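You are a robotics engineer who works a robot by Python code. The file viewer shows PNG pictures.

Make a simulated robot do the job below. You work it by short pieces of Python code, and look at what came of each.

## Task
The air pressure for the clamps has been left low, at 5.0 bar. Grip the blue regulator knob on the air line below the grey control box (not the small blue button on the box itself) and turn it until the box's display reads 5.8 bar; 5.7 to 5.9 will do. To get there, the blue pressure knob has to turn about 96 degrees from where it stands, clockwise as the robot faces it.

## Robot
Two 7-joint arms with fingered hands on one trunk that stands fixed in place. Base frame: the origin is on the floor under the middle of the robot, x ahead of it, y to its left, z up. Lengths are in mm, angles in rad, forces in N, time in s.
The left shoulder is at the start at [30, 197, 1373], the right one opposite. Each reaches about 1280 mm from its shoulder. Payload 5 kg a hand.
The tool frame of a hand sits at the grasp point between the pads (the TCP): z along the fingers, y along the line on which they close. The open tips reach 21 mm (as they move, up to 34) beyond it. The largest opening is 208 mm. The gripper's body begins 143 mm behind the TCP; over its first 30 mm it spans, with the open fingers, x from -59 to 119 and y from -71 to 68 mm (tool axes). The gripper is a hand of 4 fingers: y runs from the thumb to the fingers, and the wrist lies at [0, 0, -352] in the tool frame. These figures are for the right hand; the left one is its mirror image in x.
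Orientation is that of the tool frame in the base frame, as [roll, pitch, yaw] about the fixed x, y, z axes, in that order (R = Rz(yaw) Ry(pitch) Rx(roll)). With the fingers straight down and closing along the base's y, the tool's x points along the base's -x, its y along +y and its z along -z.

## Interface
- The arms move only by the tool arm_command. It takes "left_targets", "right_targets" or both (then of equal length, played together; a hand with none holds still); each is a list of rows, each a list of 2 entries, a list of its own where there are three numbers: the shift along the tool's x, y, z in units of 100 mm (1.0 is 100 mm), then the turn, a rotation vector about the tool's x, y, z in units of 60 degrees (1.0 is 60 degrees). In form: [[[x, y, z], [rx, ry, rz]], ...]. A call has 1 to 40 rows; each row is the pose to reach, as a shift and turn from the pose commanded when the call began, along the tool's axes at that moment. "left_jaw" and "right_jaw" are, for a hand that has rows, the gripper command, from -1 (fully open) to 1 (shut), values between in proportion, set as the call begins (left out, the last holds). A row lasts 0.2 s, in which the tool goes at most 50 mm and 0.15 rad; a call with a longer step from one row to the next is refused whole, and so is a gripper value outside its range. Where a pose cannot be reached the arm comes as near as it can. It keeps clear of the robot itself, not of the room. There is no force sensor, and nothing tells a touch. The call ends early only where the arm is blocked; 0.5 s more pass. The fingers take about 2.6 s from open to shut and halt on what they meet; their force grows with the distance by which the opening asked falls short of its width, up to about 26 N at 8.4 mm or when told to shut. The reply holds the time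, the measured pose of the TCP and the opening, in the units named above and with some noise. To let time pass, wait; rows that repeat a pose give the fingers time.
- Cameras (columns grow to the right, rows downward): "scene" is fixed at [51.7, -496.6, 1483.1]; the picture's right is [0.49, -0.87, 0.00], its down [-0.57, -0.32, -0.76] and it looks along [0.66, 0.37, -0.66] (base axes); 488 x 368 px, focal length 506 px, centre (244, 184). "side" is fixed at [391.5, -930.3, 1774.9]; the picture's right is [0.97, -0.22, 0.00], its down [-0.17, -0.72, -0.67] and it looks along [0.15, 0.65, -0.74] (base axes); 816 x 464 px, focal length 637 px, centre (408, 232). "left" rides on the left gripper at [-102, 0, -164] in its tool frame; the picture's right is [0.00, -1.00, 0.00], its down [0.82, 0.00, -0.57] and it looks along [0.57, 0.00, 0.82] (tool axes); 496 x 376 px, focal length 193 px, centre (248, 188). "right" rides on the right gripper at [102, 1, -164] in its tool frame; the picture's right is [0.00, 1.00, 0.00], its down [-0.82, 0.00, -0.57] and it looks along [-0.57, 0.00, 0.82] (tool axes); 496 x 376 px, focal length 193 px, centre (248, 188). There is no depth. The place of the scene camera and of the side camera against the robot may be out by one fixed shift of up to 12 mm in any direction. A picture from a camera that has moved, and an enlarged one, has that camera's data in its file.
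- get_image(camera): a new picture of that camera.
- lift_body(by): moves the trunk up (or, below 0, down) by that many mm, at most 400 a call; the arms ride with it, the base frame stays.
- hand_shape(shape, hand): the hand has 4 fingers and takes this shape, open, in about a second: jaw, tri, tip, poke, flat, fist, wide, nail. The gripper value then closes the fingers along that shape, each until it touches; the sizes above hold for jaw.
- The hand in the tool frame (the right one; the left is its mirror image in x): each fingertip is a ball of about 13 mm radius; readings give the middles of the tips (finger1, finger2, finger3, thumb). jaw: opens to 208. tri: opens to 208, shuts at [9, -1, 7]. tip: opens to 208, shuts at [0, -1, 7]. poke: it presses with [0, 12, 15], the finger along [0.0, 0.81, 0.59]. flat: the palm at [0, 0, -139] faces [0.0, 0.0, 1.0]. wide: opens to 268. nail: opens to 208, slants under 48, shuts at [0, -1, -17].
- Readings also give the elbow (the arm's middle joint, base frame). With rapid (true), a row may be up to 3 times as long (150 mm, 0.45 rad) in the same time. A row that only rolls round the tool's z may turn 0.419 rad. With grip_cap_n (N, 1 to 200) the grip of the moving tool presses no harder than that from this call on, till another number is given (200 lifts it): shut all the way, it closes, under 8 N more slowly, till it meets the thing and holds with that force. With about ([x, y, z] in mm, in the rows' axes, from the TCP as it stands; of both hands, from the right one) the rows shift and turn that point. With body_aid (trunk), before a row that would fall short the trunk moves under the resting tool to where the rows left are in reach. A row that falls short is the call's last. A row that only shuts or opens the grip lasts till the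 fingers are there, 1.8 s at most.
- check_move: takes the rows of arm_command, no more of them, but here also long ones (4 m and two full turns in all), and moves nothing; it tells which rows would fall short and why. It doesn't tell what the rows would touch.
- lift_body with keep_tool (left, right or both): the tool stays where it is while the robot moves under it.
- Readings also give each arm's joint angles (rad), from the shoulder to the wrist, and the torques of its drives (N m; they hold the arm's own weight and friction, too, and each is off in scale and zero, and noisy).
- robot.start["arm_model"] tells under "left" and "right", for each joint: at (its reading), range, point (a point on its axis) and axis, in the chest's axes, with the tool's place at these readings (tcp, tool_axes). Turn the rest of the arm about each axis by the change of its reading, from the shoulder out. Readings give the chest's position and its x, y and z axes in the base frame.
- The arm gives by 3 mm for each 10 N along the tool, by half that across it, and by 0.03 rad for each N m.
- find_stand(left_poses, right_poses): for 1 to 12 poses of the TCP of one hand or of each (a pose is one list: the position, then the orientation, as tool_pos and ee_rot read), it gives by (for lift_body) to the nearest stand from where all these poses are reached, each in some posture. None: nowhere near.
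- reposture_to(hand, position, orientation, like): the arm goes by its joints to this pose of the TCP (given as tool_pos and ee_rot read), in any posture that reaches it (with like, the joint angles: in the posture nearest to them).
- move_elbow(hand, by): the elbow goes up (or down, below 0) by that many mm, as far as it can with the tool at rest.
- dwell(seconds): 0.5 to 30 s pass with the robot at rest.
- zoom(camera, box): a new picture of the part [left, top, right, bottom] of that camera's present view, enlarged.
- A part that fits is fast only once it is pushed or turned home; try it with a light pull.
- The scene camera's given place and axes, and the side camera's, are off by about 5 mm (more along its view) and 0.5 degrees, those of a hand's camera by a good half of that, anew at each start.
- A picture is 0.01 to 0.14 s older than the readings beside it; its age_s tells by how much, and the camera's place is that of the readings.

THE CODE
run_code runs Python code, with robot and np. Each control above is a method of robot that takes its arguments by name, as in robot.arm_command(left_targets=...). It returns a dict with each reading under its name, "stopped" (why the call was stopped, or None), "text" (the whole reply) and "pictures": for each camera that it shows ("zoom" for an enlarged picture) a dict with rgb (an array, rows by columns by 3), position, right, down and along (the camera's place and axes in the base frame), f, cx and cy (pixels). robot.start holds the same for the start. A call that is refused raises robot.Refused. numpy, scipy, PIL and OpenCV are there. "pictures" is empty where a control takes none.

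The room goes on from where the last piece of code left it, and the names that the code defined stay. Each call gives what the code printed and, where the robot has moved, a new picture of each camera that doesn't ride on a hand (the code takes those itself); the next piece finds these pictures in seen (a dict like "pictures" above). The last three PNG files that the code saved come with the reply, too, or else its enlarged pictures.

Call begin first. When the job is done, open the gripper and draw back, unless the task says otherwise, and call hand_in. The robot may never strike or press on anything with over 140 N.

Request:
begin()

```text
The code runs in /workdir/runs/start0.
t: 0.0
left_tool_pos: [539.0, 120.6, 974.4]
left_ee_rot: [-3.141, -0.001, 3.141]
left_opening: 208.0
left_shape: jaw
left_fingertips: [[-36.9, 117.4, 8.7], [0.1, 117.4, 8.2], [36.8, 117.1, 8.3], [-0.1, -120.0, 5.4]]
left_joint angles: [-0.335, 0.698, -0.265, 2.161, -0.494, 0.382, 2.162]
left_joint torques: [-12.75, -35.96, 5.41, -12.4, -0.75, 0.5, 0.05]
left_elbow: [354.4, 215.9, 1727.0]
right_tool_pos: [742.9, -447.5, 986.0]
right_ee_rot: [3.14, -0.001, 3.141]
right_opening: 208.0
right_shape: jaw
right_fingertips: [[36.4, 115.9, 8.1], [-0.6, 116.0, 8.9], [-36.8, 115.9, 8.6], [0.4, -119.7, 5.7]]
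right_joint angles: [0.314, 0.808, -0.026, 1.435, -0.429, 0.824, -1.621]
right_joint torques: [-16.77, -57.38, 4.5, -12.72, 0.16, 0.07, 0.0]
right_elbow: [388.2, -412.3, 1613.9]
trunk travel left (down, up): [-225.0, 265.0]
chest position: [6.0, -2.5, 1371.0]
chest axes: [[1.0, 0.0, -0.0042], [0.0, 1.0, 0.0011], [0.0042, -0.0011, 1.0]]
at 0 s; pictures: scene, side
```

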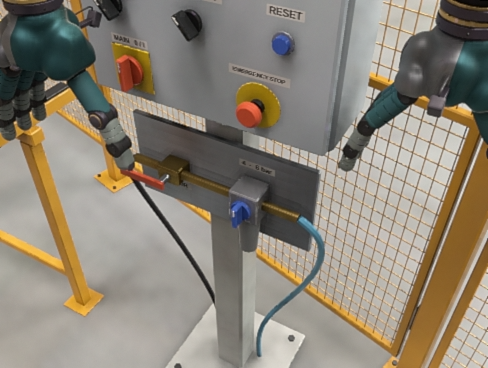

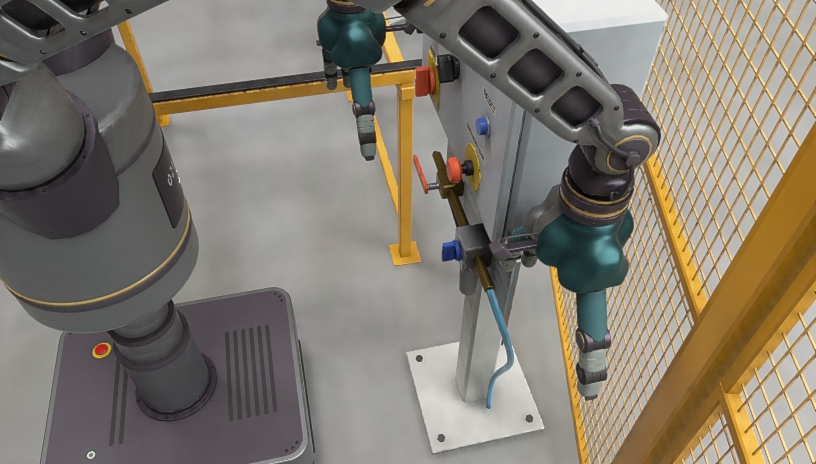

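```python
from PIL import Image
import json
print(robot.start.keys())
print(robot.start['arm_model'])
def save(p,name,scale=1):
    im=Image.fromarray(np.asarray(p['rgb']).astype(np.uint8))
    if scale!=1: im=im.resize((int(im.width*scale),int(im.height*scale)),Image.LANCZOS)
    im.save(name)
def meta(p): return {k:v for k,v in p.items() if k!='rgb'}
r=robot.zoom(camera='scene',box=[200,160,300,260]); z1=r['pictures']['zoom']; save(z1,'z1.png'); print(meta(z1), z1['rgb'].shape)
r=robot.zoom(camera='side',box=[410,200,530,310]); z2=r['pictures']['zoom']; save(z2,'z2.png'); print(meta(z2), z2['rgb'].shape)
r=robot.get_image(camera='left'); pl=r['pictures']['left']; print(meta(pl))
r=robot.get_image(camera='right'); pr=r['pictures']['right']; print(meta(pr))
Image.fromarray(np.hstack([pl['rgb'],pr['rgb']]).astype(np.uint8)).resize((1984,752),Image.LANCZOS).save('h.png')
```

```text
dict_keys(['stopped', 'text', 't', 'left_tool_pos', 'left_ee_rot', 'left_opening', 'left_shape', 'left_fingertips', 'left_joint angles', 'left_joint torques', 'left_elbow', 'right_tool_pos', 'right_ee_rot', 'right_opening', 'right_shape', 'right_fingertips', 'right_joint angles', 'right_joint torques', 'right_elbow', 'trunk travel left (down, up)', 'chest position', 'chest axes', 'pictures', 'arm_model'])
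{'left': {'at': [-0.33475, 0.699, -0.26546, 2.16142, -0.49323, 0.3824, 2.16264], 'range': [[-2.25147, 2.25147], [-1.46608, 2.05949], [-2.56563, 2.56563], [0.03491, 2.56563], [-2.86234, 2.86234], [-2.00713, 2.00713], [-3.00197, 3.00197]], 'point': [[24.9, 137.2, -165.5], [24.2, 198.4, 1.6], [111.0, 207.7, 115.6], [347.3, 220.4, 356.4], [432.5, 188.1, 240.2], [527.6, 125.2, -37.6], [528.1, 125.1, -107.6]], 'axis': [[-0.0039, 0.3439, 0.939], [0.3299, 0.8869, -0.3235], [-0.6044, -0.0648, -0.7941], [0.1281, 0.9758, -0.1771], [-0.3166, 0.2095, 0.9251], [0.5578, 0.83, 0.003], [-0.0075, 0.0014, 1.0]], 'slides': [False, False, False, False, False, False, False], 'tcp': [530.2, 124.7, -389.8], 'tool_axes': [[-1.0, -0.0001, -0.0075], [-0.0001, 1.0, -0.0014], [0.0075, -0.0014, -1.0]]}, 'right': {'at': [0.31416, 0.80861, -0.0267, 1.43518, -0.42848, 0.82432, -1.62089], 'range': [[-2.25147, 2.25147], [-1.46608, 2.05949], [-2.56563, 2.56563], [0.03491, 2.56563], [-2.86234, 2.86234], [-2.00713, 2.00713], [-3.00197, 3.00197]], 'point': [[24.9, -134.5, -165.2], [24.2, -195.4, 2.0], [122.6, -259.4, 84.6], [380.2, -407.8, 244.7], [510.0, -432.3, 178.5], [731.7, -443.6, -23.8], [732.2, -443.7, -93.8]], 'axis': [[0.0039, 0.3419, -0.9398], [0.3077, 0.8937, 0.3264], [0.6855, -0.4461, 0.5754], [0.3252, 0.8947, 0.3063], [0.7382, -0.0376, -0.6736], [0.0502, 0.9987, -0.0009], [0.0073, -0.0012, -1.0]], 'slides': [False, False, False, False, False, False, False], 'tcp': [734.3, -444.0, -376.0], 'tool_axes': [[-1.0, 0.0, -0.0073], [0.0001, 1.0, -0.0012], [0.0073, -0.0012, -1.0]]}}
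{'position': array([  51.7, -496.6, 1483.1]), 'right': array([ 0.4876, -0.8731,  0.    ]), 'down': array([-0.5724, -0.3197, -0.7551]), 'along': array([ 0.6592,  0.3682, -0.6556]), 'f': 1860.4, 'cx': 221.9, 'cy': 88.3, 'age_s': 0.082} (368, 488, 3)
{'position': array([ 391.5, -930.3, 1774.9]), 'right': array([ 0.9745, -0.2244,  0.    ]), 'down': array([-0.1665, -0.7233, -0.6702]), 'along': array([ 0.1504,  0.6531, -0.7422]), 'f': 2688.7, 'cx': 146.5, 'cy': 135.0, 'age_s': 0.067} (464, 816, 3)
{'position': array([ 641.7,  122. , 1139.9]), 'right': array([ 4.1e-03, -1.0e+00,  2.0e-04]), 'down': array([-0.8197, -0.0032,  0.5728]), 'along': array([-0.5728, -0.0025, -0.8197]), 'f': 193.1, 'cx': 248.0, 'cy': 188.0, 'age_s': 0.09}
{'position': array([ 640.8, -447.5, 1150.4]), 'right': array([0.0041, 1.    , 0.0011]), 'down': array([ 0.8212, -0.004 ,  0.5706]), 'along': array([ 0.5706, -0.0015, -0.8212]), 'f': 193.1, 'cx': 248.0, 'cy': 188.0, 'age_s': 0.081}
at 0 s; pictures: z1.png, z2.png, h.png
```

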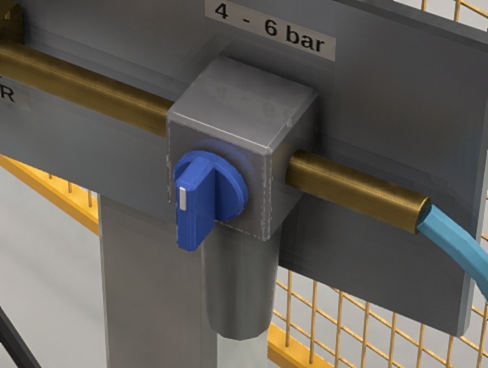

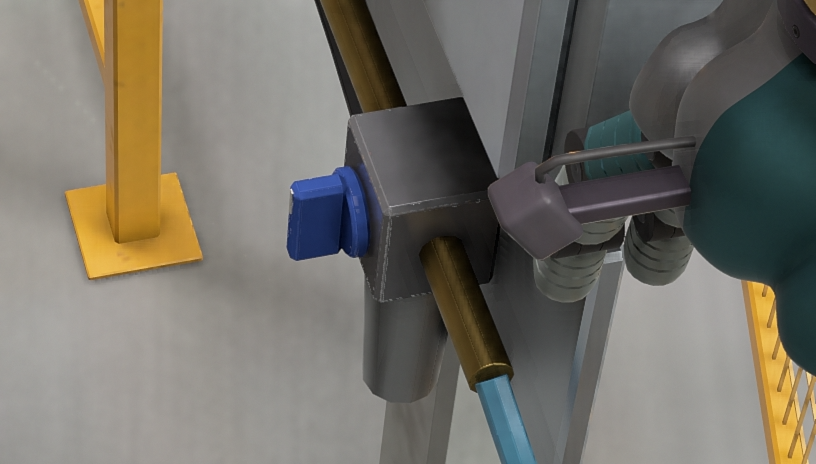

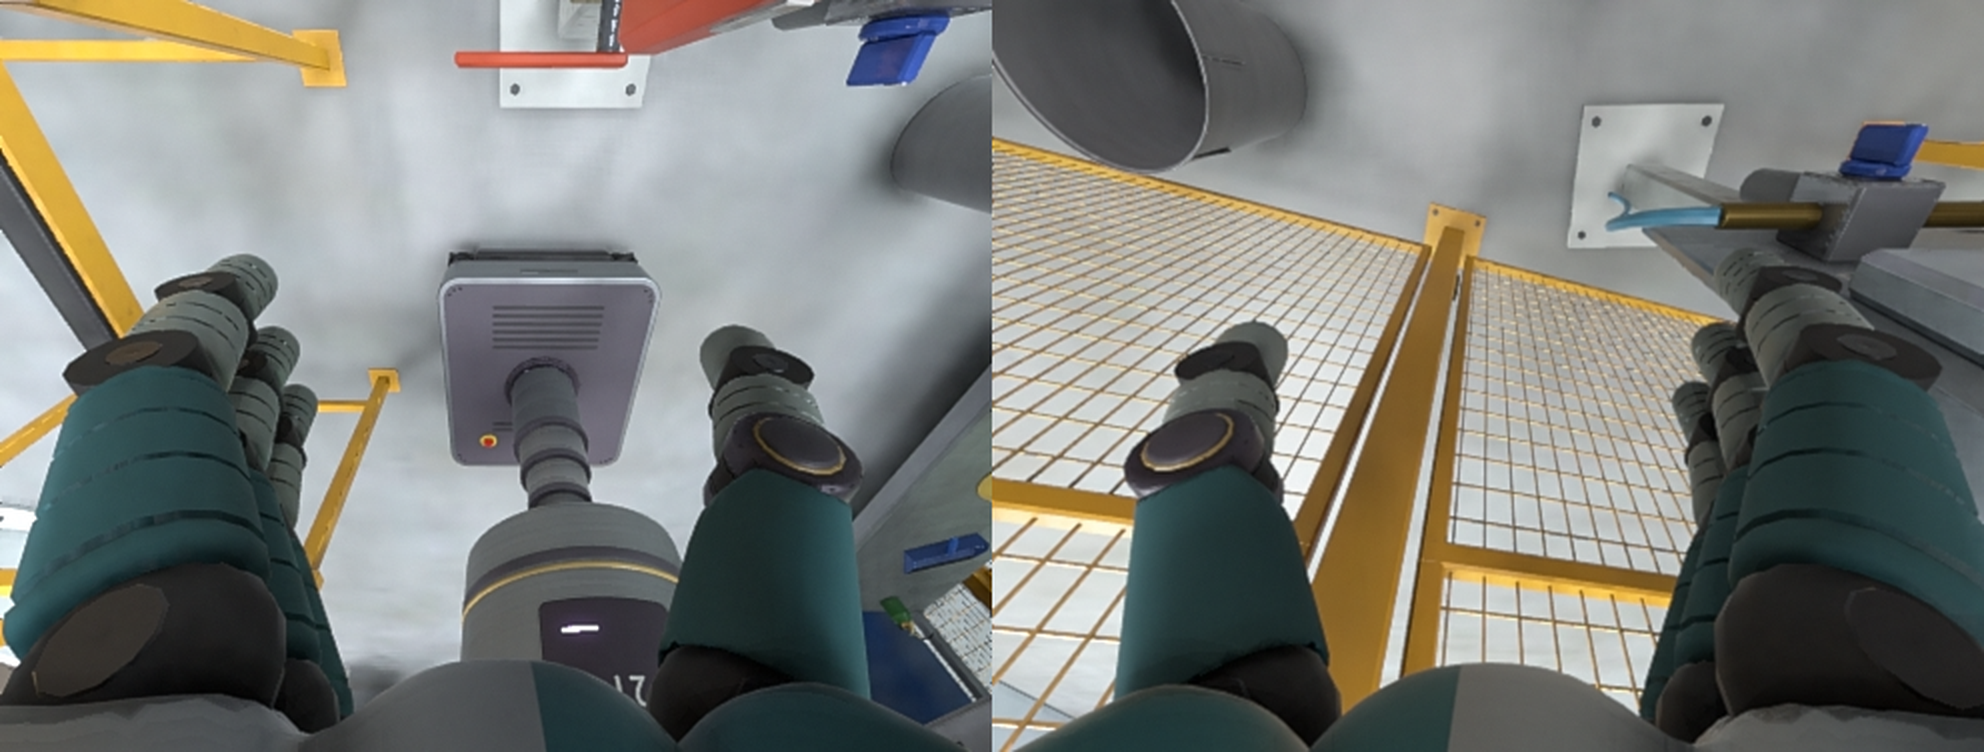

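```python
from scipy.spatial.transform import Rotation as Rot
np.set_printoptions(precision=3,suppress=True,linewidth=150)
def ray(p,u,v):
    d=np.array(p['along'])+np.array(p['right'])*(u-p['cx'])/p['f']+np.array(p['down'])*(v-p['cy'])/p['f']
    return np.array(p['position'],float),d/np.linalg.norm(d)
def tri(*obs):
    A=np.zeros((3,3));b=np.zeros(3);rs=[]
    for p,u,v in obs:
        o,d=ray(p,u,v);M=np.eye(3)-np.outer(d,d);A+=M;b+=M@o;rs.append((o,M))
    X=np.linalg.solve(A,b)
    return X,[round(float(np.linalg.norm(M@(X-o))),1) for o,M in rs]
def proj(p,X):
    d=np.array(X)-p['position'];z=d@p['along']
    return np.array([p['cx']+p['f']*(d@p['right'])/z,p['cy']+p['f']*(d@p['down'])/z])
S=robot.start['pictures']['scene'];D=robot.start['pictures']['side']
print('mark',tri((z1,183,198),(z2,291,202)))
print('blade bottom front',tri((z1,186,249),(z2,291,258)))
print('body top front left',tri((z1,167,112),(z2,350,116)))
print('body top front right',tri((z1,268,152),(z2,388,208)))
print('body bot front right',tri((z1,268,240),(z2,381,301)))
print('body top back left',tri((z1,220,55),(z2,463,97)))
print('pipe end',tri((z1,424,216),(z2,494,376)))
print('estop',tri((S,248,115),(D,453,169)))
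print('reset',tri((S,281,45),(D,480,126)))
print('main',tri((S,124,73),(D,419,82)))
print('lever end',tri((S,122,171),(D,416,157)))
print('lever hub',tri((S,162,185),(D,426,188)))
print('knob hand',tri((pl,878/2,78/2),(pr,(1895-992)/2,130/2)))
```

```text
mark (array([ 642.366, -142.777,  812.854]), [1.9, 1.9])
blade bottom front (array([ 643.942, -143.489,  773.095]), [1.0, 1.0])
body top front left (array([ 678.964, -111.935,  830.651]), [2.1, 2.1])
body top front right (array([ 680.121, -171.332,  829.142]), [3.2, 3.2])
body bot front right (array([ 680.949, -172.546,  763.012]), [2.3, 2.3])
body top back left (array([ 734.995, -112.34 ,  829.876]), [2.7, 2.7])
pipe end (array([ 709.668, -249.342,  793.934]), [2.6, 2.6])
estop (array([ 644.051, -170.851, 1045.129]), [4.0, 4.0])
reset (array([ 669.422, -210.005, 1162.039]), [4.3, 4.3])
main (array([ 645.959,   78.621, 1051.053]), [3.4, 3.4])
lever end (array([657.946, 145.974, 795.823]), [6.3, 6.3])
lever hub (array([653.578,  34.764, 804.58 ]), [4.6, 4.6])
knob hand (array([ 657.249, -140.094,  805.591]), [1.3, 1.3])
at 0 s; pictures: none, as the robot has not moved
```

```python
def onplane(p,u,v,ax,val):
    o,d=ray(p,u,v);return o+d*(val-o[ax])/d[ax]
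for n,(u,v) in dict(post=(1455,235),fenceR=(995,140),fenceL=(1720,320),bin=(1250,90),plate1=(1583,105),plate2=(1724,103),plate3=(1567,247)).items():
    print(n,onplane(pr,(u-992)/2,v/2,2,0))
print('rail post',onplane(D,405,253,2,0), 'top',tri((S,31,135),(D,406,85)))
print('box corner bottom right front',onplane(S,328,155,0,685),'bottom left',onplane(S,98,85,0,685))
print('box top right front', onplane(D,560,30,0,685))
st=robot.start
def Rof(e): return Rot.from_euler('xyz',e).as_matrix()
def Eof(R): return Rot.from_matrix(R).as_euler('xyz')
def Rx(a): return Rot.from_rotvec([np.radians(a),0,0]).as_matrix()
def Ry(a): return Rot.from_rotvec([0,np.radians(a),0]).as_matrix()
def Rz(a): return Rot.from_rotvec([0,0,np.radians(a)]).as_matrix()
cmd={h:(np.array(st[h+'_tool_pos'],float),Rof(st[h+'_ee_rot'])) for h in('left','right')}
def rows_for(h,way,step=35,astep=0.12,start=None):
    p0,R0=start or cmd[h]; p,R=p0,R0; rows=[]
    for q,Q in way:
        q=np.array(q,float); rv=Rot.from_matrix(R.T@Q).as_rotvec()
        n=max(1,int(np.ceil(max(np.linalg.norm(q-p)/step,np.linalg.norm(rv)/astep))))
        for i in range(1,n+1):
            pi=p+(q-p)*i/n; Ri=R@Rot.from_rotvec(rv*i/n).as_matrix()
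            rows.append([list(map(float,R0.T@(pi-p0)/100)),list(map(float,Rot.from_matrix(R0.T@Ri).as_rotvec()/np.radians(60)))])
        p,R=q,Q
    return rows
Rdown=Rof([np.pi,0,np.pi]); Rf=Ry(-90)@Rdown
print(Rf)
way=[([520,-447,986],Rdown),([540,-300,850],Ry(-60)@Rdown),([560,-142,796],Rf),([655,-142,796],Rf),([655,-142,796],Rx(100)@Rf)]
rows=rows_for('right',way,step=60,astep=0.25);print(len(rows))
print(robot.check_move(right_targets=rows)['text'])
```

```text
post [ 942.957 -543.016    0.   ]
fenceR [  703.212 -1700.348     0.   ]
fenceL [1218.99   316.402    0.   ]
bin [  603.762 -1015.842     0.   ]
plate1 [ 636.434 -214.567    0.   ]
plate2 [633.853 128.143  -0.   ]
plate3 [ 978.719 -215.055    0.   ]
rail post [717.385 533.515   0.   ] top (array([718.508, 512.324, 729.586]), [10.0, 10.0])
box corner bottom right front [ 685.    -298.797  981.515] bottom left [685.    189.447 973.106]
box top right front [ 685.    -371.802 1417.888]
[[-0. -0.  1.]
 [ 0.  1.  0.]
 [-1.  0. -0.]]
21
every row is in reach
right fingertips at the last pose, as now bent (base frame): [[662.0, -124.0, 918.0], [662.0, -160.0, 912.0], [662.0, -197.0, 906.0], [660.0, -120.0, 680.0]]
at 0 s; pictures: scene, side
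```

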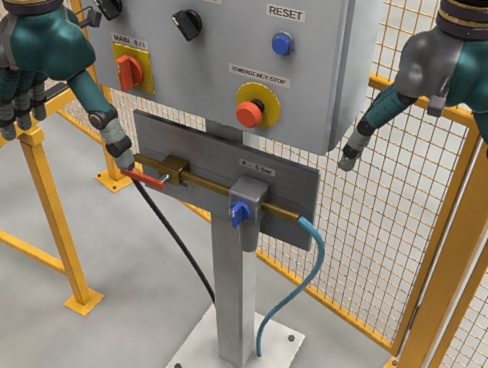

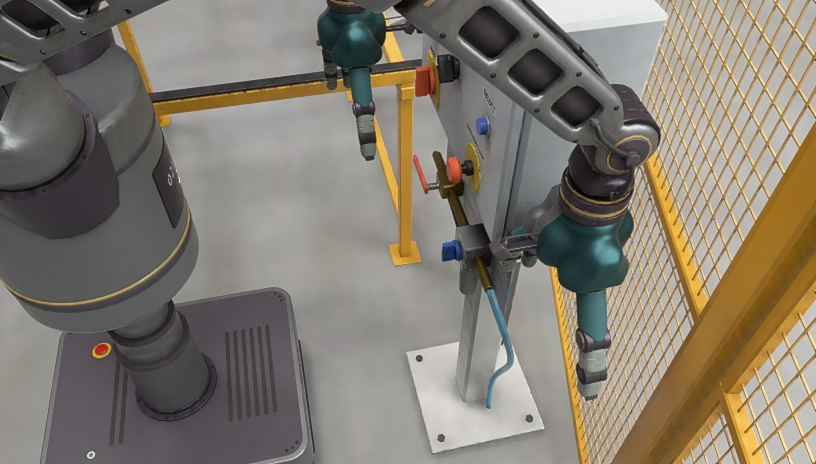

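```python
last=st
def show(r,hs=('left','right')):
    print('t',r['t'],'stopped',r['stopped'])
    for h in hs:
        print(h,'pos',r[h+'_tool_pos'],'rot',r[h+'_ee_rot'],'open',r[h+'_opening'],'elbow',r[h+'_elbow'],'\n  q',r[h+'_joint angles'],'\n  tq',r[h+'_joint torques'])
        e=Rot.from_matrix(Rof(r[h+'_ee_rot'])@cmd[h][1].T).as_rotvec()
        print('  err',np.array(r[h+'_tool_pos'])-cmd[h][0],np.degrees(e))
def move(h,way,jaw=None,step=35,astep=0.12,hold=0,quiet=False,**kw):
    global last
    rows=rows_for(h,way,step,astep); rows+= [rows[-1]]*hold
    a={h+'_targets':rows}
    if jaw is not None:a[h+'_jaw']=jaw
    r=robot.arm_command(**a,**kw); last=r
    cmd[h]=(np.array(way[-1][0],float),way[-1][1])
    if r['stopped'] or np.linalg.norm(np.array(r[h+'_tool_pos'])-cmd[h][0])>8:
        print('!!!',r['text'])
    if not quiet: show(r,(h,))
    return r
def chk(h,way):
    rows=rows_for(h,way,step=60,astep=0.25); print(robot.check_move(**{h+'_targets':rows})['text'])
move('right',[([735,-475,986],Rdown),([560,-475,960],Rdown)])
chk('right',[([560,-420,900],Ry(-60)@Rdown)])
```

```text
t 2.6 stopped None
right pos [558.6, -472.6, 964.1] rot [3.14, -0.001, 3.141] open 208.0 elbow [305.0, -440.8, 1685.1] 
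  q [0.405, 0.581, -0.101, 1.934, -0.525, 0.518, -1.611] 
  tq [-12.28, -46.42, 3.26, -8.18, 0.22, 0.16, -0.07]
  err [-1.4  2.4  4.1] [ 0.091  0.057 -0.034]
every row is in reach
right fingertips at the last pose, as now bent (base frame): [[548.0, -302.0, 865.0], [566.0, -302.0, 897.0], [585.0, -302.0, 929.0], [564.0, -537.0, 899.0]]
at 3 s; pictures: scene, side
```

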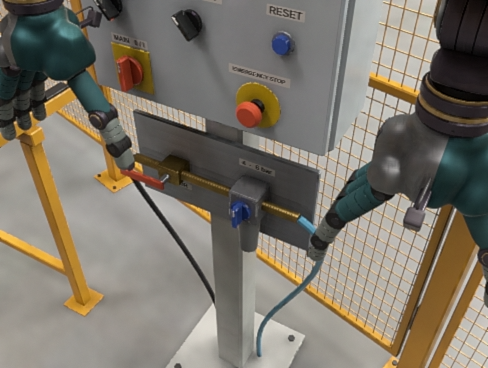

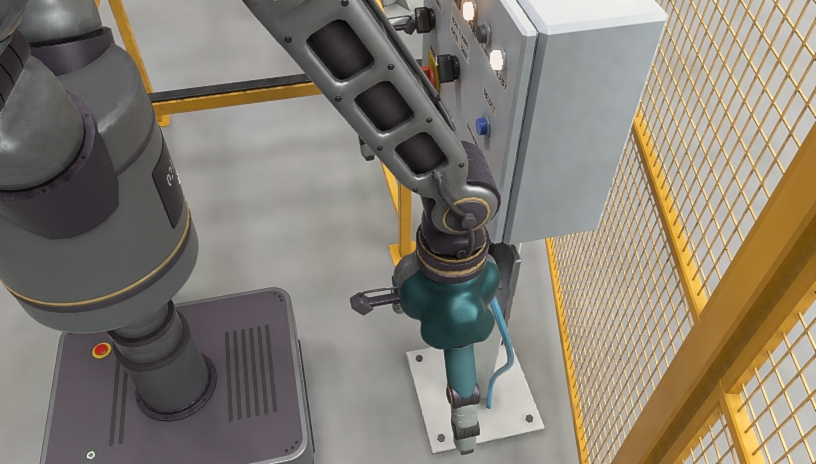

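```python
move('right',[([550,-400,880],Ry(-65)@Rdown)])
def cam(c,name=None,scale=2):
    p=robot.get_image(camera=c)['pictures'][c]
    if name: save(p,name,scale)
    return p
def zoom(c,box,name=None,scale=1):
    p=robot.zoom(camera=c,box=[int(round(b)) for b in box])['pictures']['zoom']
    if name: save(p,name,scale)
    return p
p1=cam('right','r.png')
```

```text
t 5.0 stopped None
right pos [548.2, -398.3, 883.0] rot [-3.141, 1.128, 3.135] open 208.0 elbow [390.2, -511.0, 1432.3] 
  q [0.614, 1.14, -0.347, 2.344, -0.663, -1.6, -1.89] 
  tq [-11.07, -45.38, -0.55, 7.71, -1.72, -3.95, 0.15]
  err [-1.8  1.7  3. ] [-0.013  0.37  -0.408]
at 5 s; pictures: scene, side, r.png
```

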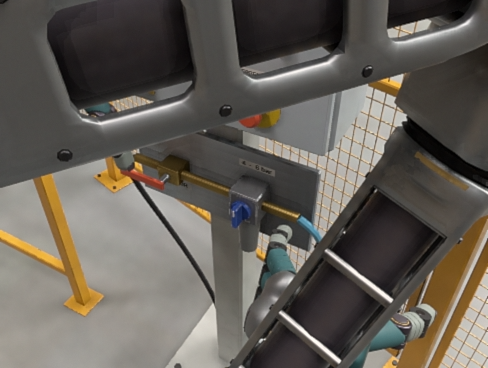

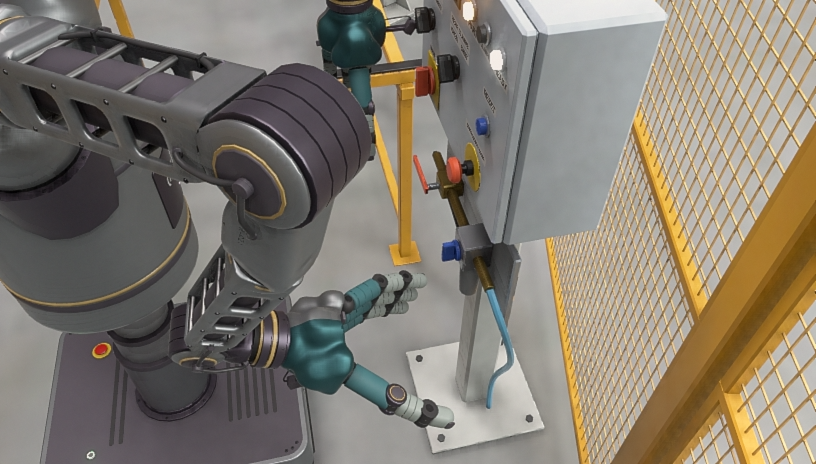

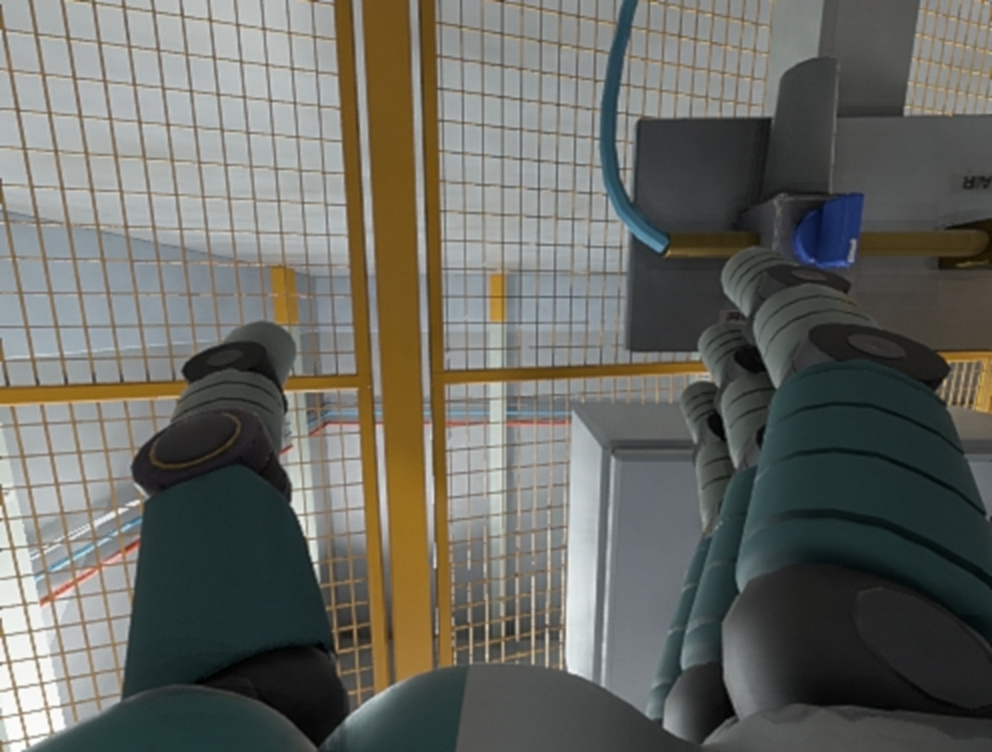

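```python
move('left',[([450,150,974],Rdown)])
def Rzx(z,x):
    z=np.array(z,float);z/=np.linalg.norm(z);x=np.array(x,float);x-=z*(x@z);x/=np.linalg.norm(x)
    return np.c_[x,np.cross(z,x),z]
AM=st['arm_model']
def fk(h,q,chest):
    m=AM[h];T=np.eye(4);pts=[]
    for i in range(7):
        p=np.array(m['point'][i]);a=np.array(m['axis'][i]);a=a/np.linalg.norm(a)
        pts.append((T@np.r_[p,1])[:3]+chest)
        R=Rot.from_rotvec(a*(q[i]-m['at'][i])).as_matrix();J=np.eye(4);J[:3,:3]=R;J[:3,3]=p-R@p;T=T@J
    return (T@np.r_[m['tcp'],1])[:3]+chest,T[:3,:3]@np.array(m['tool_axes']).T,np.array(pts)
print(fk('right',last['right_joint angles'],np.array(last['chest position'])),last['chest position'])
RL=Rzx([.3,-.8,-.5],[1,0,0])
print(RL)
chk('left',[([450,150,1000],Rz(90)@Rdown),([450,150,1050],Rz(180)@Rdown),([480,80,1150],RL)])
chk('left',[([450,150,1000],Rz(-90)@Rdown),([450,150,1050],Rz(180)@Rdown),([480,80,1150],RL)])
```

```text
t 6.7 stopped None
left pos [447.5, 153.3, 976.1] rot [3.14, -0.001, 3.141] open 208.0 elbow [322.2, 214.6, 1753.5] 
  q [-0.428, 0.63, -0.408, 2.393, -0.541, 0.222, 2.192] 
  tq [-10.65, -28.84, 5.31, -9.8, -0.74, 0.25, -0.17]
  err [-2.5  3.3  2.1] [ 0.091  0.057 -0.034]
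(array([ 546.429, -398.642,  888.004]), array([[-0.42 ,  0.002,  0.907],
       [-0.002,  1.   , -0.003],
       [-0.907, -0.003, -0.42 ]]), array([[  28.7  , -136.   , 1205.5  ],
       [  27.98 , -196.895, 1372.702],
       [ 134.315, -288.172, 1403.73 ],
       [ 387.797, -509.15 , 1434.19 ],
       [ 354.441, -490.637, 1291.447],
       [ 226.81 , -397.648, 1035.973],
       [ 290.326, -397.863, 1006.546]])) [3.8, -1.5, 1370.7]
[[ 0.953  0.     0.303]
 [ 0.257 -0.53  -0.808]
 [ 0.161  0.848 -0.505]]
left hand would fall short: row 12, 13, 14, 15, 16, 17, 18, 19 (row 12: joint 2, 7 at its end (1 is at the shoulder); short by 3.0 mm and 0.07 rad; another posture of the arm reaches the last pose; with body_aid the robot looks for a place from which the rows are in reach)
left fingertips at the last pose, as now bent (base frame): [[445.0, 5.0, 1241.0], [481.0, 14.0, 1247.0], [516.0, 24.0, 1253.0], [480.0, 141.0, 1047.0]]
left hand would fall short: row 14, 15, 16, 17, 18, 19 (row 14: the arm would meet the other arm; short by 1.0 mm and 0.559 rad; another posture of the arm reaches the last pose; with body_aid the robot looks for a place from which the rows are in reach)
left fingertips at the last pose, as now bent (base frame): [[445.0, 5.0, 1241.0], [481.0, 14.0, 1247.0], [516.0, 24.0, 1253.0], [480.0, 141.0, 1047.0]]
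at 7 s; pictures: scene, side
```

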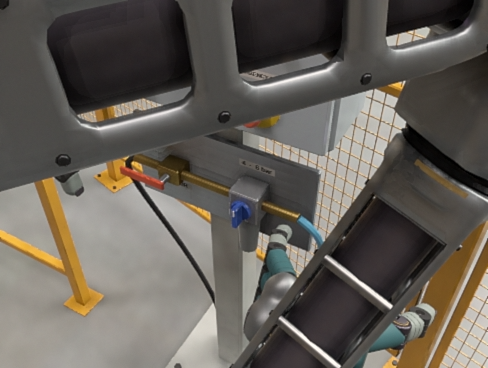

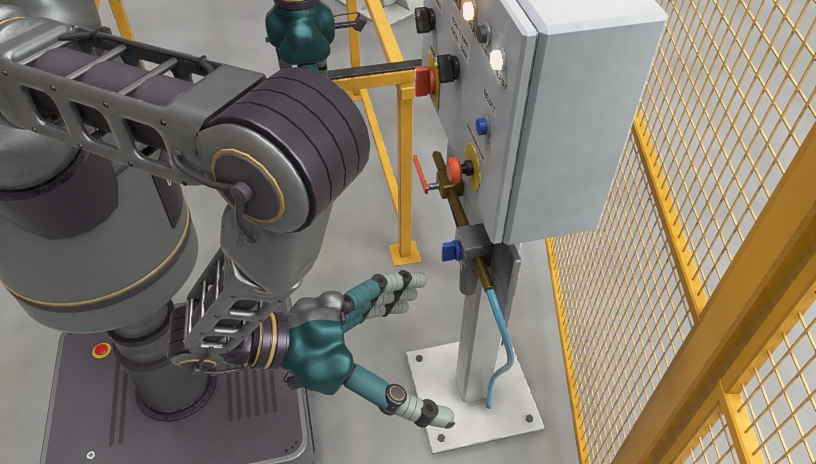

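```python
def campose(h,p,R):
    s=-1 if h=='left' else 1
    c=np.array(p)+R@[102*s,0,-164]; al=R@[-.57*s,0,.82]; dn=R@[-.82*s,0,-.57]; rt=R@[0,s,0]
    return dict(position=c,along=al,down=dn,right=rt,f=193.1,cx=248,cy=188)
for p,z,x in [([500,200,1100],[.3,-.7,-.6],[1,0,0]),([520,180,1150],[.45,-.8,-.3],[1,0,0]),([520,150,1150],[.4,-.5,-.7],[1,0,0]),([540,120,1200],[.5,-.8,-.3],[1,0,.3]),([540,200,1200],[.5,-.8,0],[1,0,0])]:
    R=Rzx(z,x);c=campose('left',p,R)
    print(p,z,'cam',c['position'],'wrist',np.array(p)-352*R[:,2],proj(c,[685,-50,1350]),proj(c,[685,100,1350]))
    chk('left',[([470,200,1000],Rz(-90)@Rdown),([480,230,1020],Rz(-170)@Rdown),(p,R)])
```

```text
[500, 200, 1100] [0.3, -0.7, -0.6] cam [ 352.26   294.444 1180.952] wrist [ 391.082  454.142 1317.836] [ 56.897 231.482] [ 76.787 302.751]
every row is in reach
left fingertips at the last pose, as now bent (base frame): [[465.0, 112.0, 1179.0], [501.0, 121.0, 1186.0], [536.0, 129.0, 1194.0], [500.0, 277.0, 1007.0]]
[520, 180, 1150] [0.45, -0.8, -0.3] cam [ 353.328  271.36  1184.26 ] wrist [ 355.967  471.614 1259.355] [120.407 158.196] [126.063 223.045]
every row is in reach
left fingertips at the last pose, as now bent (base frame): [[489.0, 119.0, 1253.0], [522.0, 135.0, 1259.0], [554.0, 151.0, 1265.0], [521.0, 220.0, 1038.0]]
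[520, 150, 1150] [0.4, -0.5, -0.7] cam [ 358.362  211.438 1236.014] wrist [ 371.584  335.52  1409.728] [ 75.078 258.224] [134.789 323.987]
every row is in reach
left fingertips at the last pose, as now bent (base frame): [[488.0, 44.0, 1202.0], [521.0, 53.0, 1214.0], [555.0, 62.0, 1227.0], [521.0, 247.0, 1078.0]]
[540, 120, 1200] [0.5, -0.8, -0.3] cam [ 373.     216.91  1204.412] wrist [ 362.213  404.459 1306.672] [165.798 188.029] [190.047 253.436]
every row is in reach
left fingertips at the last pose, as now bent (base frame): [[482.0, 48.0, 1282.0], [512.0, 61.0, 1298.0], [543.0, 74.0, 1315.0], [572.0, 175.0, 1099.0]]
[540, 200, 1200] [0.5, -0.8, 0] cam [ 366.584  285.012 1200.   ] wrist [ 353.44   498.495 1200.   ] [179.693 104.981] [168.655 164.401]
every row is in reach
left fingertips at the last pose, as now bent (base frame): [[511.0, 176.0, 1319.0], [542.0, 196.0, 1319.0], [574.0, 216.0, 1319.0], [541.0, 198.0, 1082.0]]
at 7 s; pictures: scene, side
```

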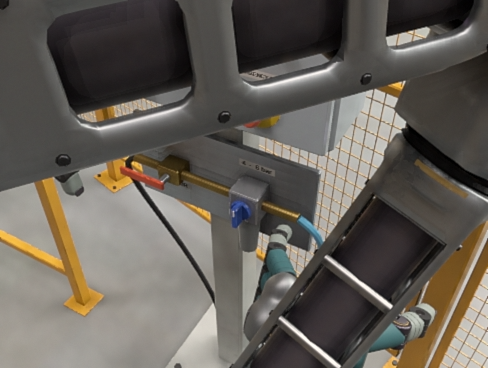

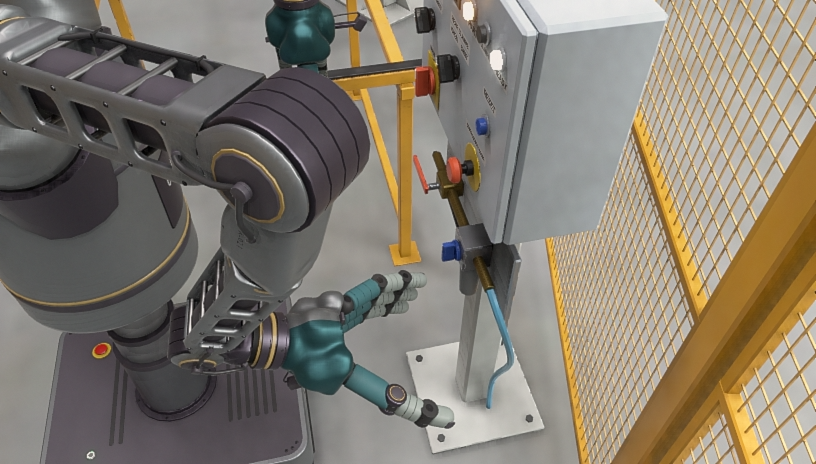

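```python
move('left',[([470,200,1000],Rz(-90)@Rdown),([480,230,1020],Rz(-170)@Rdown)])
RL=Rzx([.45,-.8,-.3],[1,0,0])
move('left',[([500,180,1150],RL)])
p2=cam('left','l.png')
```

```text
t 12.3 stopped None
left pos [478.9, 233.0, 1022.9] rot [-3.141, 0.0, 0.173] open 208.0 elbow [271.4, 404.8, 1730.5] 
  q [0.363, 0.466, 0.328, 2.327, -1.016, 0.592, -0.546] 
  tq [-11.24, -33.81, 11.58, -13.12, -0.52, 0.3, -0.04]
  err [-1.1  3.   2.9] [ 0.033  0.006 -0.088]
t 15.2 stopped None
left pos [496.8, 185.0, 1153.2] rot [1.887, -0.163, 0.46] open 208.0 elbow [-27.8, 671.1, 1447.4] 
  q [1.799, 1.037, 1.25, 2.379, -0.009, 0.435, -2.056] 
  tq [-5.62, -28.55, 21.68, 0.07, 1.1, 2.1, 0.03]
  err [-3.2  5.   3.2] [-0.245 -0.034  0.067]
at 15 s; pictures: scene, side, l.png
```

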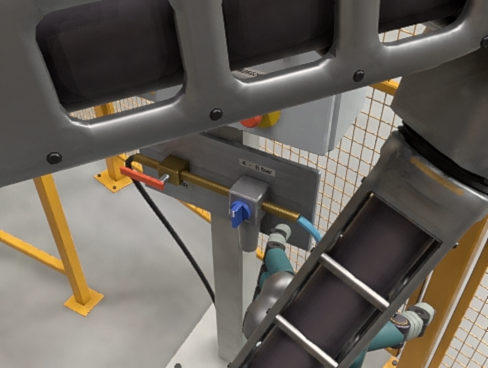

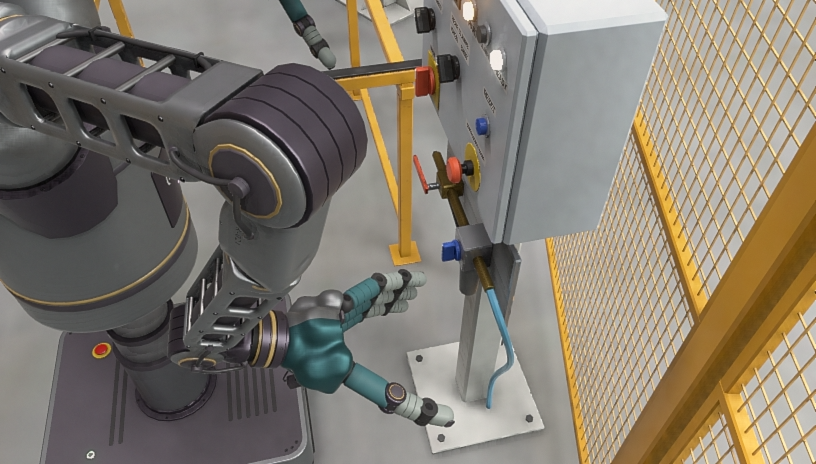

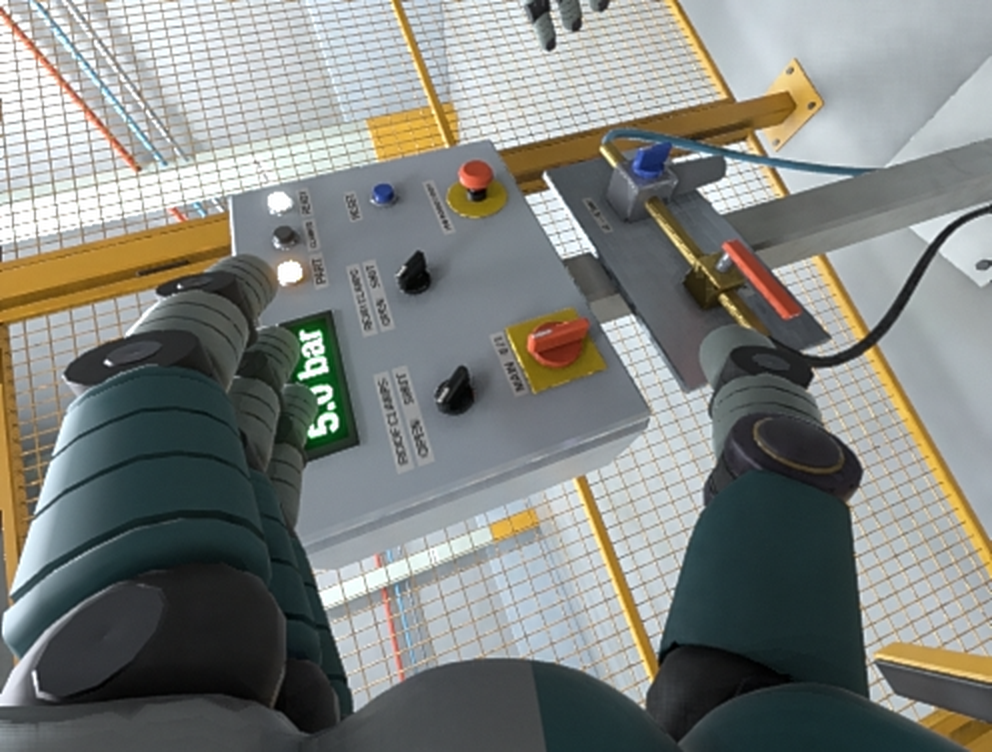

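```python
RL2=Rzx([.5,-.8,-.2],[1,0,0.1])
move('left',[([510,170,1215],RL2)])
move('right',[([550,-300,830],Ry(-80)@Rdown),([550,-142,796],Rf)],jaw=0.0)
p3=cam('left','l.png');p4=cam('right','r.png')
print(last['right_fingertips'])
```

```text
t 16.8 stopped None
left pos [508.4, 172.0, 1219.3] rot [1.783, -0.232, 0.513] open 208.1 elbow [-49.0, 671.3, 1427.8] 
  q [1.852, 1.098, 1.374, 2.429, 0.035, 0.4, -2.082] 
  tq [-3.64, -26.86, 22.36, 1.69, 1.29, 1.68, -0.05]
  err [-1.6  2.   4.3] [-0.213  0.073  0.26 ]
t 19.1 stopped None
right pos [548.4, -139.6, 799.3] rot [-2.925, 1.57, -2.928] open 104.9 elbow [280.9, -477.2, 1075.1] 
  q [0.984, 1.876, 0.126, 1.923, -1.056, -1.817, -2.55] 
  tq [-8.9, -24.03, 7.62, 14.56, -4.67, -2.62, 0.19]
  err [-1.6  2.4  3.3] [-0.01   0.045 -0.172]
[[37.4, 64.1, 9.3], [-0.1, 63.9, 8.7], [-37.0, 63.9, 9.3], [0.1, -68.8, 7.3]]
at 19 s; pictures: scene, side, l.png, r.png
```

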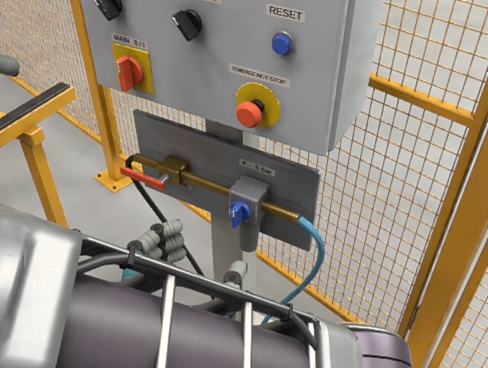

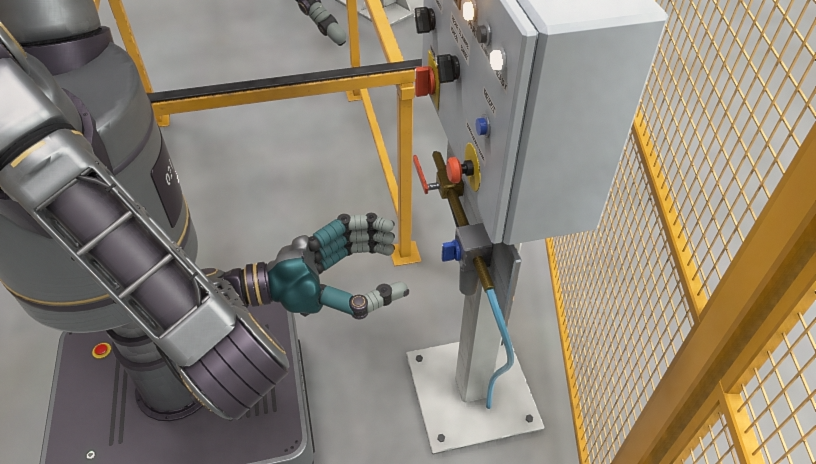

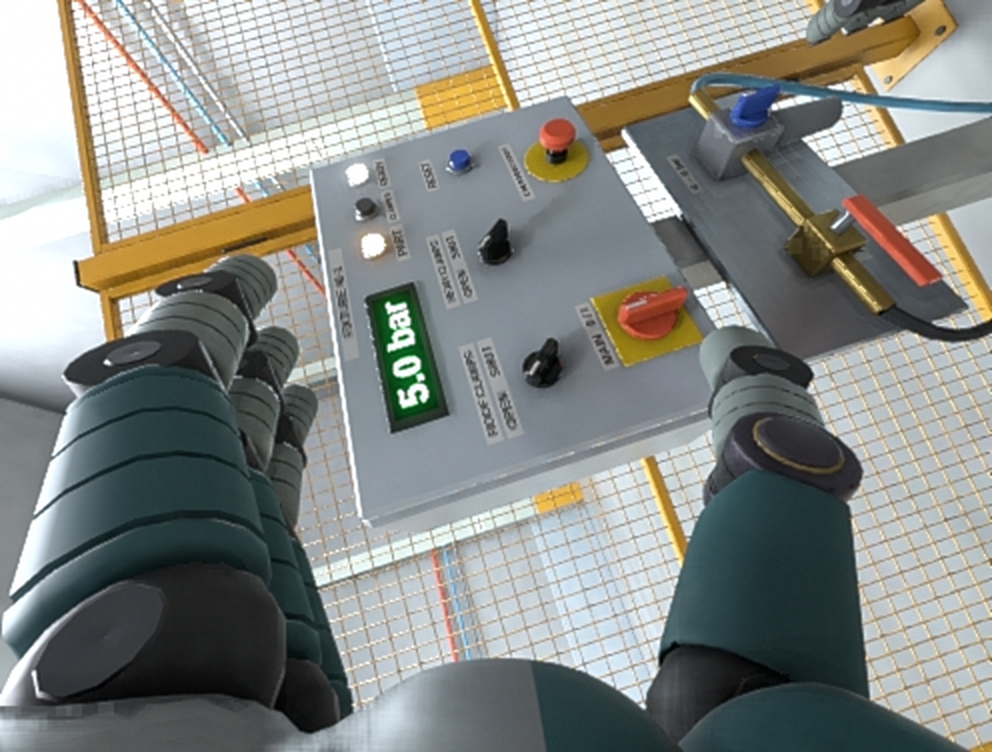

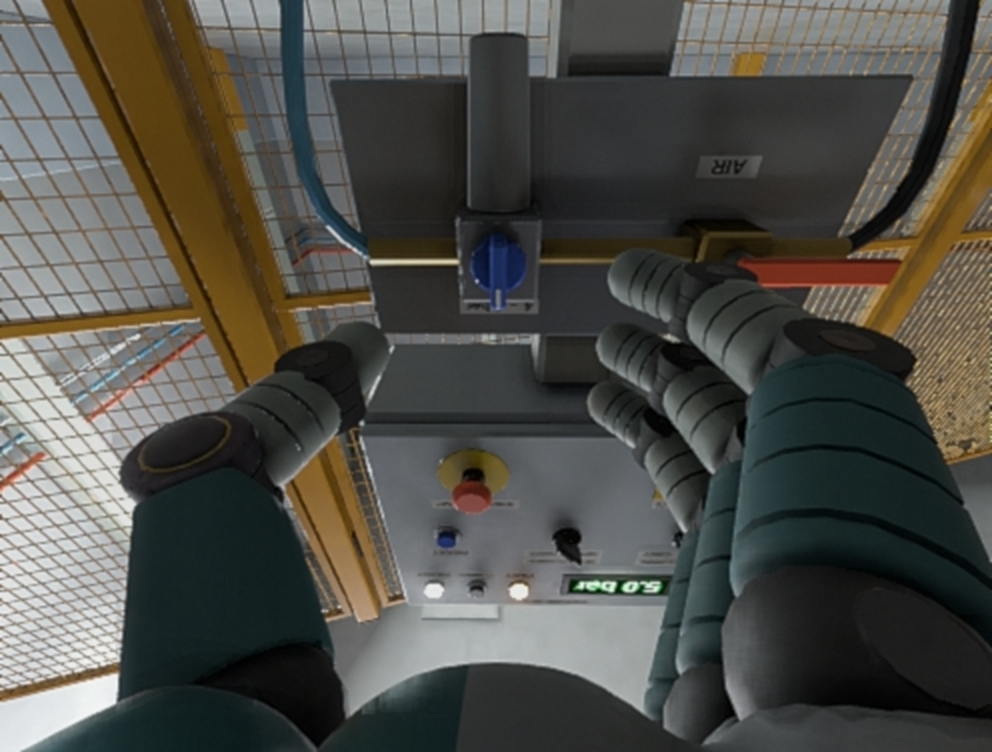

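```python
za=zoom('right',[208,100,290,162],'za.png',2);print(meta(za),za['rgb'].shape)
zb=zoom('left',[336,30,418,92],'zb.png',2);print(meta(zb))
zc=zoom('scene',[200,178,282,240],'zc.png',2);print(meta(zc))
```

```text
{'position': array([ 383.9, -139.2,  696.2]), 'right': array([0.006, 1.   , 0.003]), 'down': array([-0.57 ,  0.001,  0.822]), 'along': array([ 0.822, -0.007,  0.57 ]), 'f': 1167.9, 'cx': 242.0, 'cy': 532.8, 'age_s': 0.08} (376, 496, 3)
{'position': array([ 336.4,  258.6, 1228.2]), 'right': array([ 0.093,  0.292, -0.952]), 'down': array([0.398, 0.866, 0.304]), 'along': array([ 0.913, -0.407, -0.036]), 'f': 1167.9, 'cx': -532.3, 'cy': 956.2, 'age_s': 0.089}
{'position': array([  51.7, -496.6, 1483.1]), 'right': array([ 0.488, -0.873,  0.   ]), 'down': array([-0.572, -0.32 , -0.755]), 'along': array([ 0.659,  0.368, -0.656]), 'f': 3000.6, 'cx': 261.8, 'cy': 35.6, 'age_s': 0.081}
at 19 s; pictures: za.png, zb.png, zc.png
```

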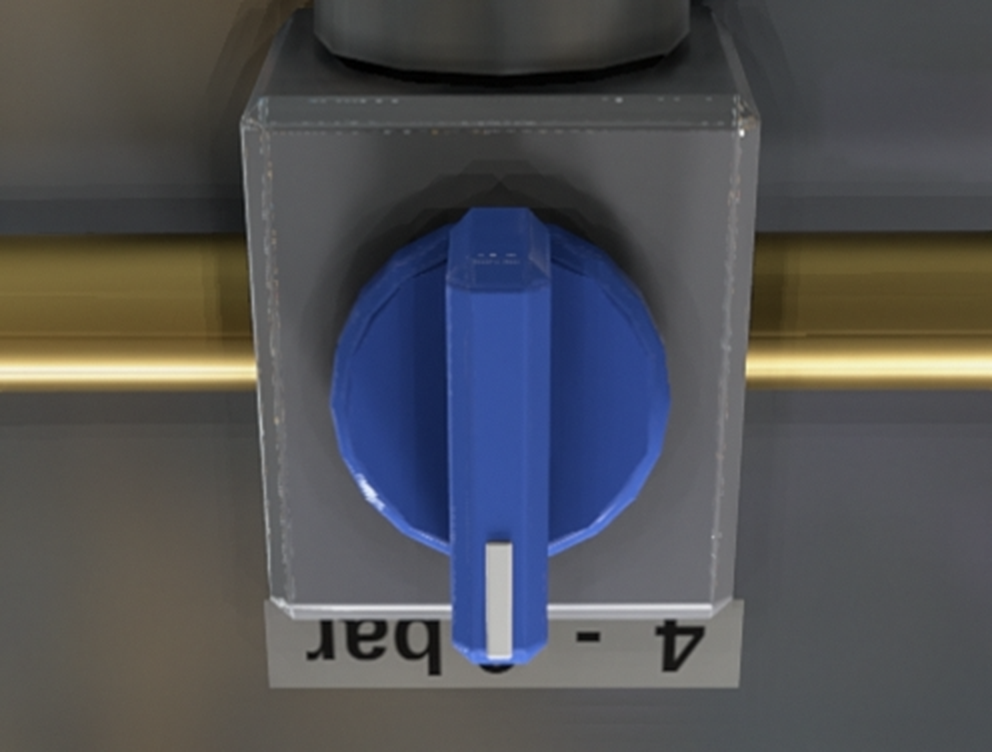

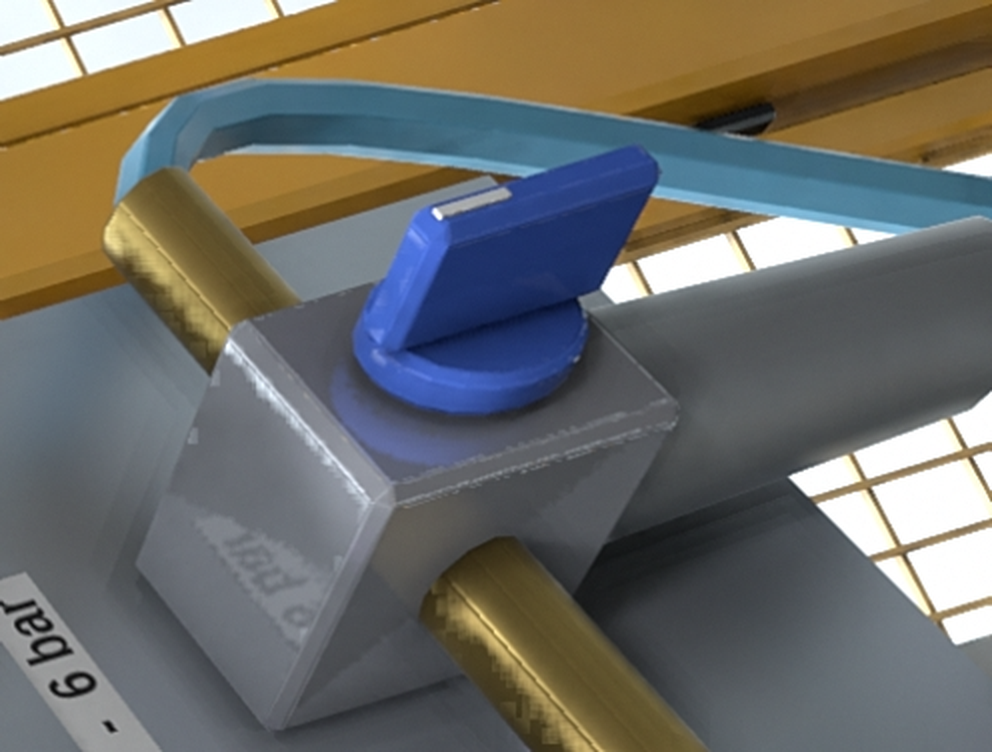

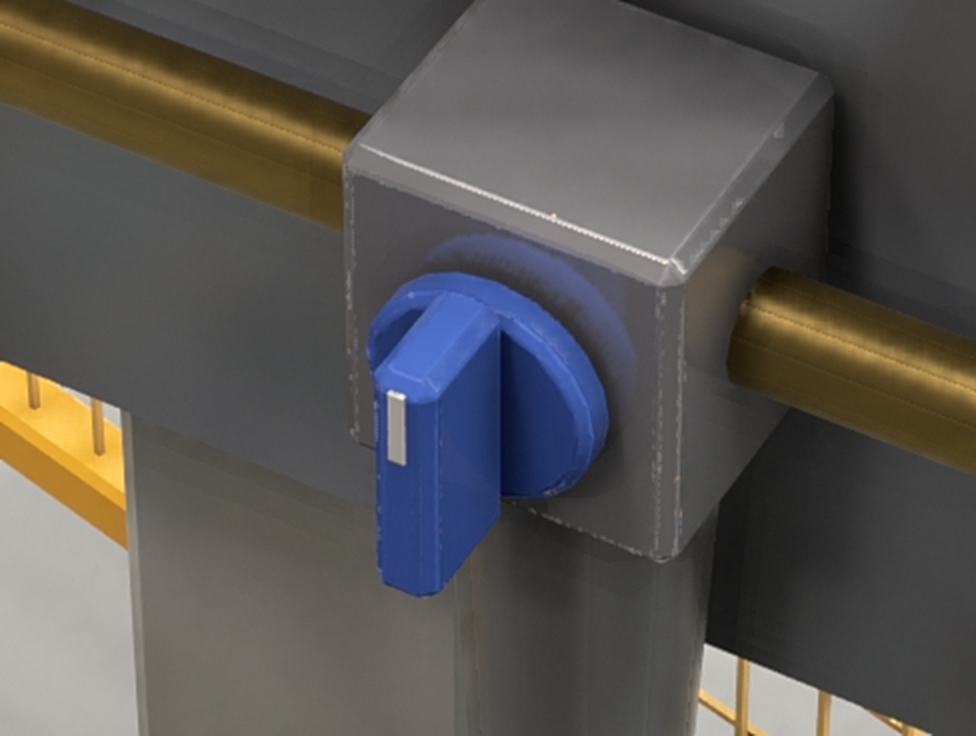

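```python
def T(*o): return tri(*[(p,u/2,v/2) for p,u,v in o])
top=[(za,498,657),(zb,436,213),(zc,395,394)]
low=[(za,498,543),(zb,510,191),(zc,396,464)]
bot=[(za,498,292),(zb,648,153),(zc,404,590)]
for n,o in(('top',top),('low',low),('bot',bot)):
    print(n,T(*o),'hands',T(*o[:2]),'r+scene',T(o[0],o[2]))
print('body TL',T((za,715,606),(zb,390,480),(zc,352,168)))
print('body TR',T((za,290,606),(zb,248,322),(zc,660,286)))
print('body BL',T((za,738,130),(zb,672,402),(zc,360,440)))
print('body BR',T((za,268,132),(zc,655,555)))
print('disc',T((za,500,392),(zb,472,325),(zc,482,388)))
for x in (642,646): print(x,[onplane(za,u/2,v/2,0,x) for u,v in((447,290),(551,290),(498,660))])
r=robot.hand_shape(shape='tri',hand='right');print(r['right_fingertips'],r['right_opening'])
r=move('right',[cmd['right']],jaw=0.6,hold=3);print(r['right_fingertips'])
p5=cam('right','r.png')
```

```text
top (array([ 650.839, -139.784,  818.   ]), [1.5, 6.3, 6.7]) hands (array([ 655.872, -139.152,  821.708]), [0.4, 0.4]) r+scene (array([ 644.102, -140.736,  815.918]), [1.4, 1.4])
low (array([ 650.514, -139.723,  802.647]), [1.8, 6.2, 6.8]) hands (array([ 655.553, -138.96 ,  806.25 ]), [0.6, 0.6]) r+scene (array([ 643.407, -140.909,  801.052]), [1.6, 1.6])
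bot (array([ 651.381, -139.888,  772.758]), [2.2, 5.9, 6.7]) hands (array([ 656.254, -138.927,  776.016]), [0.6, 0.6]) r+scene (array([ 643.958, -141.28 ,  772.001]), [2.0, 2.0])
body TL (array([ 685.838, -110.642,  826.723]), [1.7, 6.2, 6.7])
body TR (array([ 686.269, -168.547,  826.428]), [1.8, 6.4, 7.0])
body BL (array([ 686.713, -110.506,  763.574]), [2.1, 6.1, 7.1])
body BR (array([ 679.243, -169.248,  763.146]), [2.3, 2.3])
disc (array([ 679.568, -139.548,  794.703]), [1.3, 6.0, 6.5])
642 [array([ 642.   , -145.006,  772.   ]), array([ 642.   , -133.639,  772.018]), array([ 642.   , -139.427,  815.935])]
646 [array([ 646.   , -145.096,  773.175]), array([ 646.   , -133.553,  773.193]), array([ 646.   , -139.431,  817.79 ])]
[[37.2, 112.7, 8.7], [-0.3, 112.7, 9.2], [-37.1, 157.0, -13.5], [-0.9, -112.9, 8.5]] 196.5
t 24.8 stopped None
right pos [548.8, -142.0, 797.7] rot [-2.003, 1.57, -2.005] open 41.0 elbow [283.8, -479.0, 1075.3] 
  q [0.984, 1.873, 0.12, 1.922, -1.059, -1.815, -2.545] 
  tq [-7.98, -25.45, 6.55, 14.6, -4.81, -2.58, 0.2]
  err [-1.2  0.   1.7] [-0.041  0.019 -0.115]
[[36.6, 33.9, 8.5], [-0.2, 33.9, 8.8], [-37.1, 163.8, -20.1], [-0.1, -36.5, 6.2]]
at 25 s; pictures: scene, side, r.png
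```

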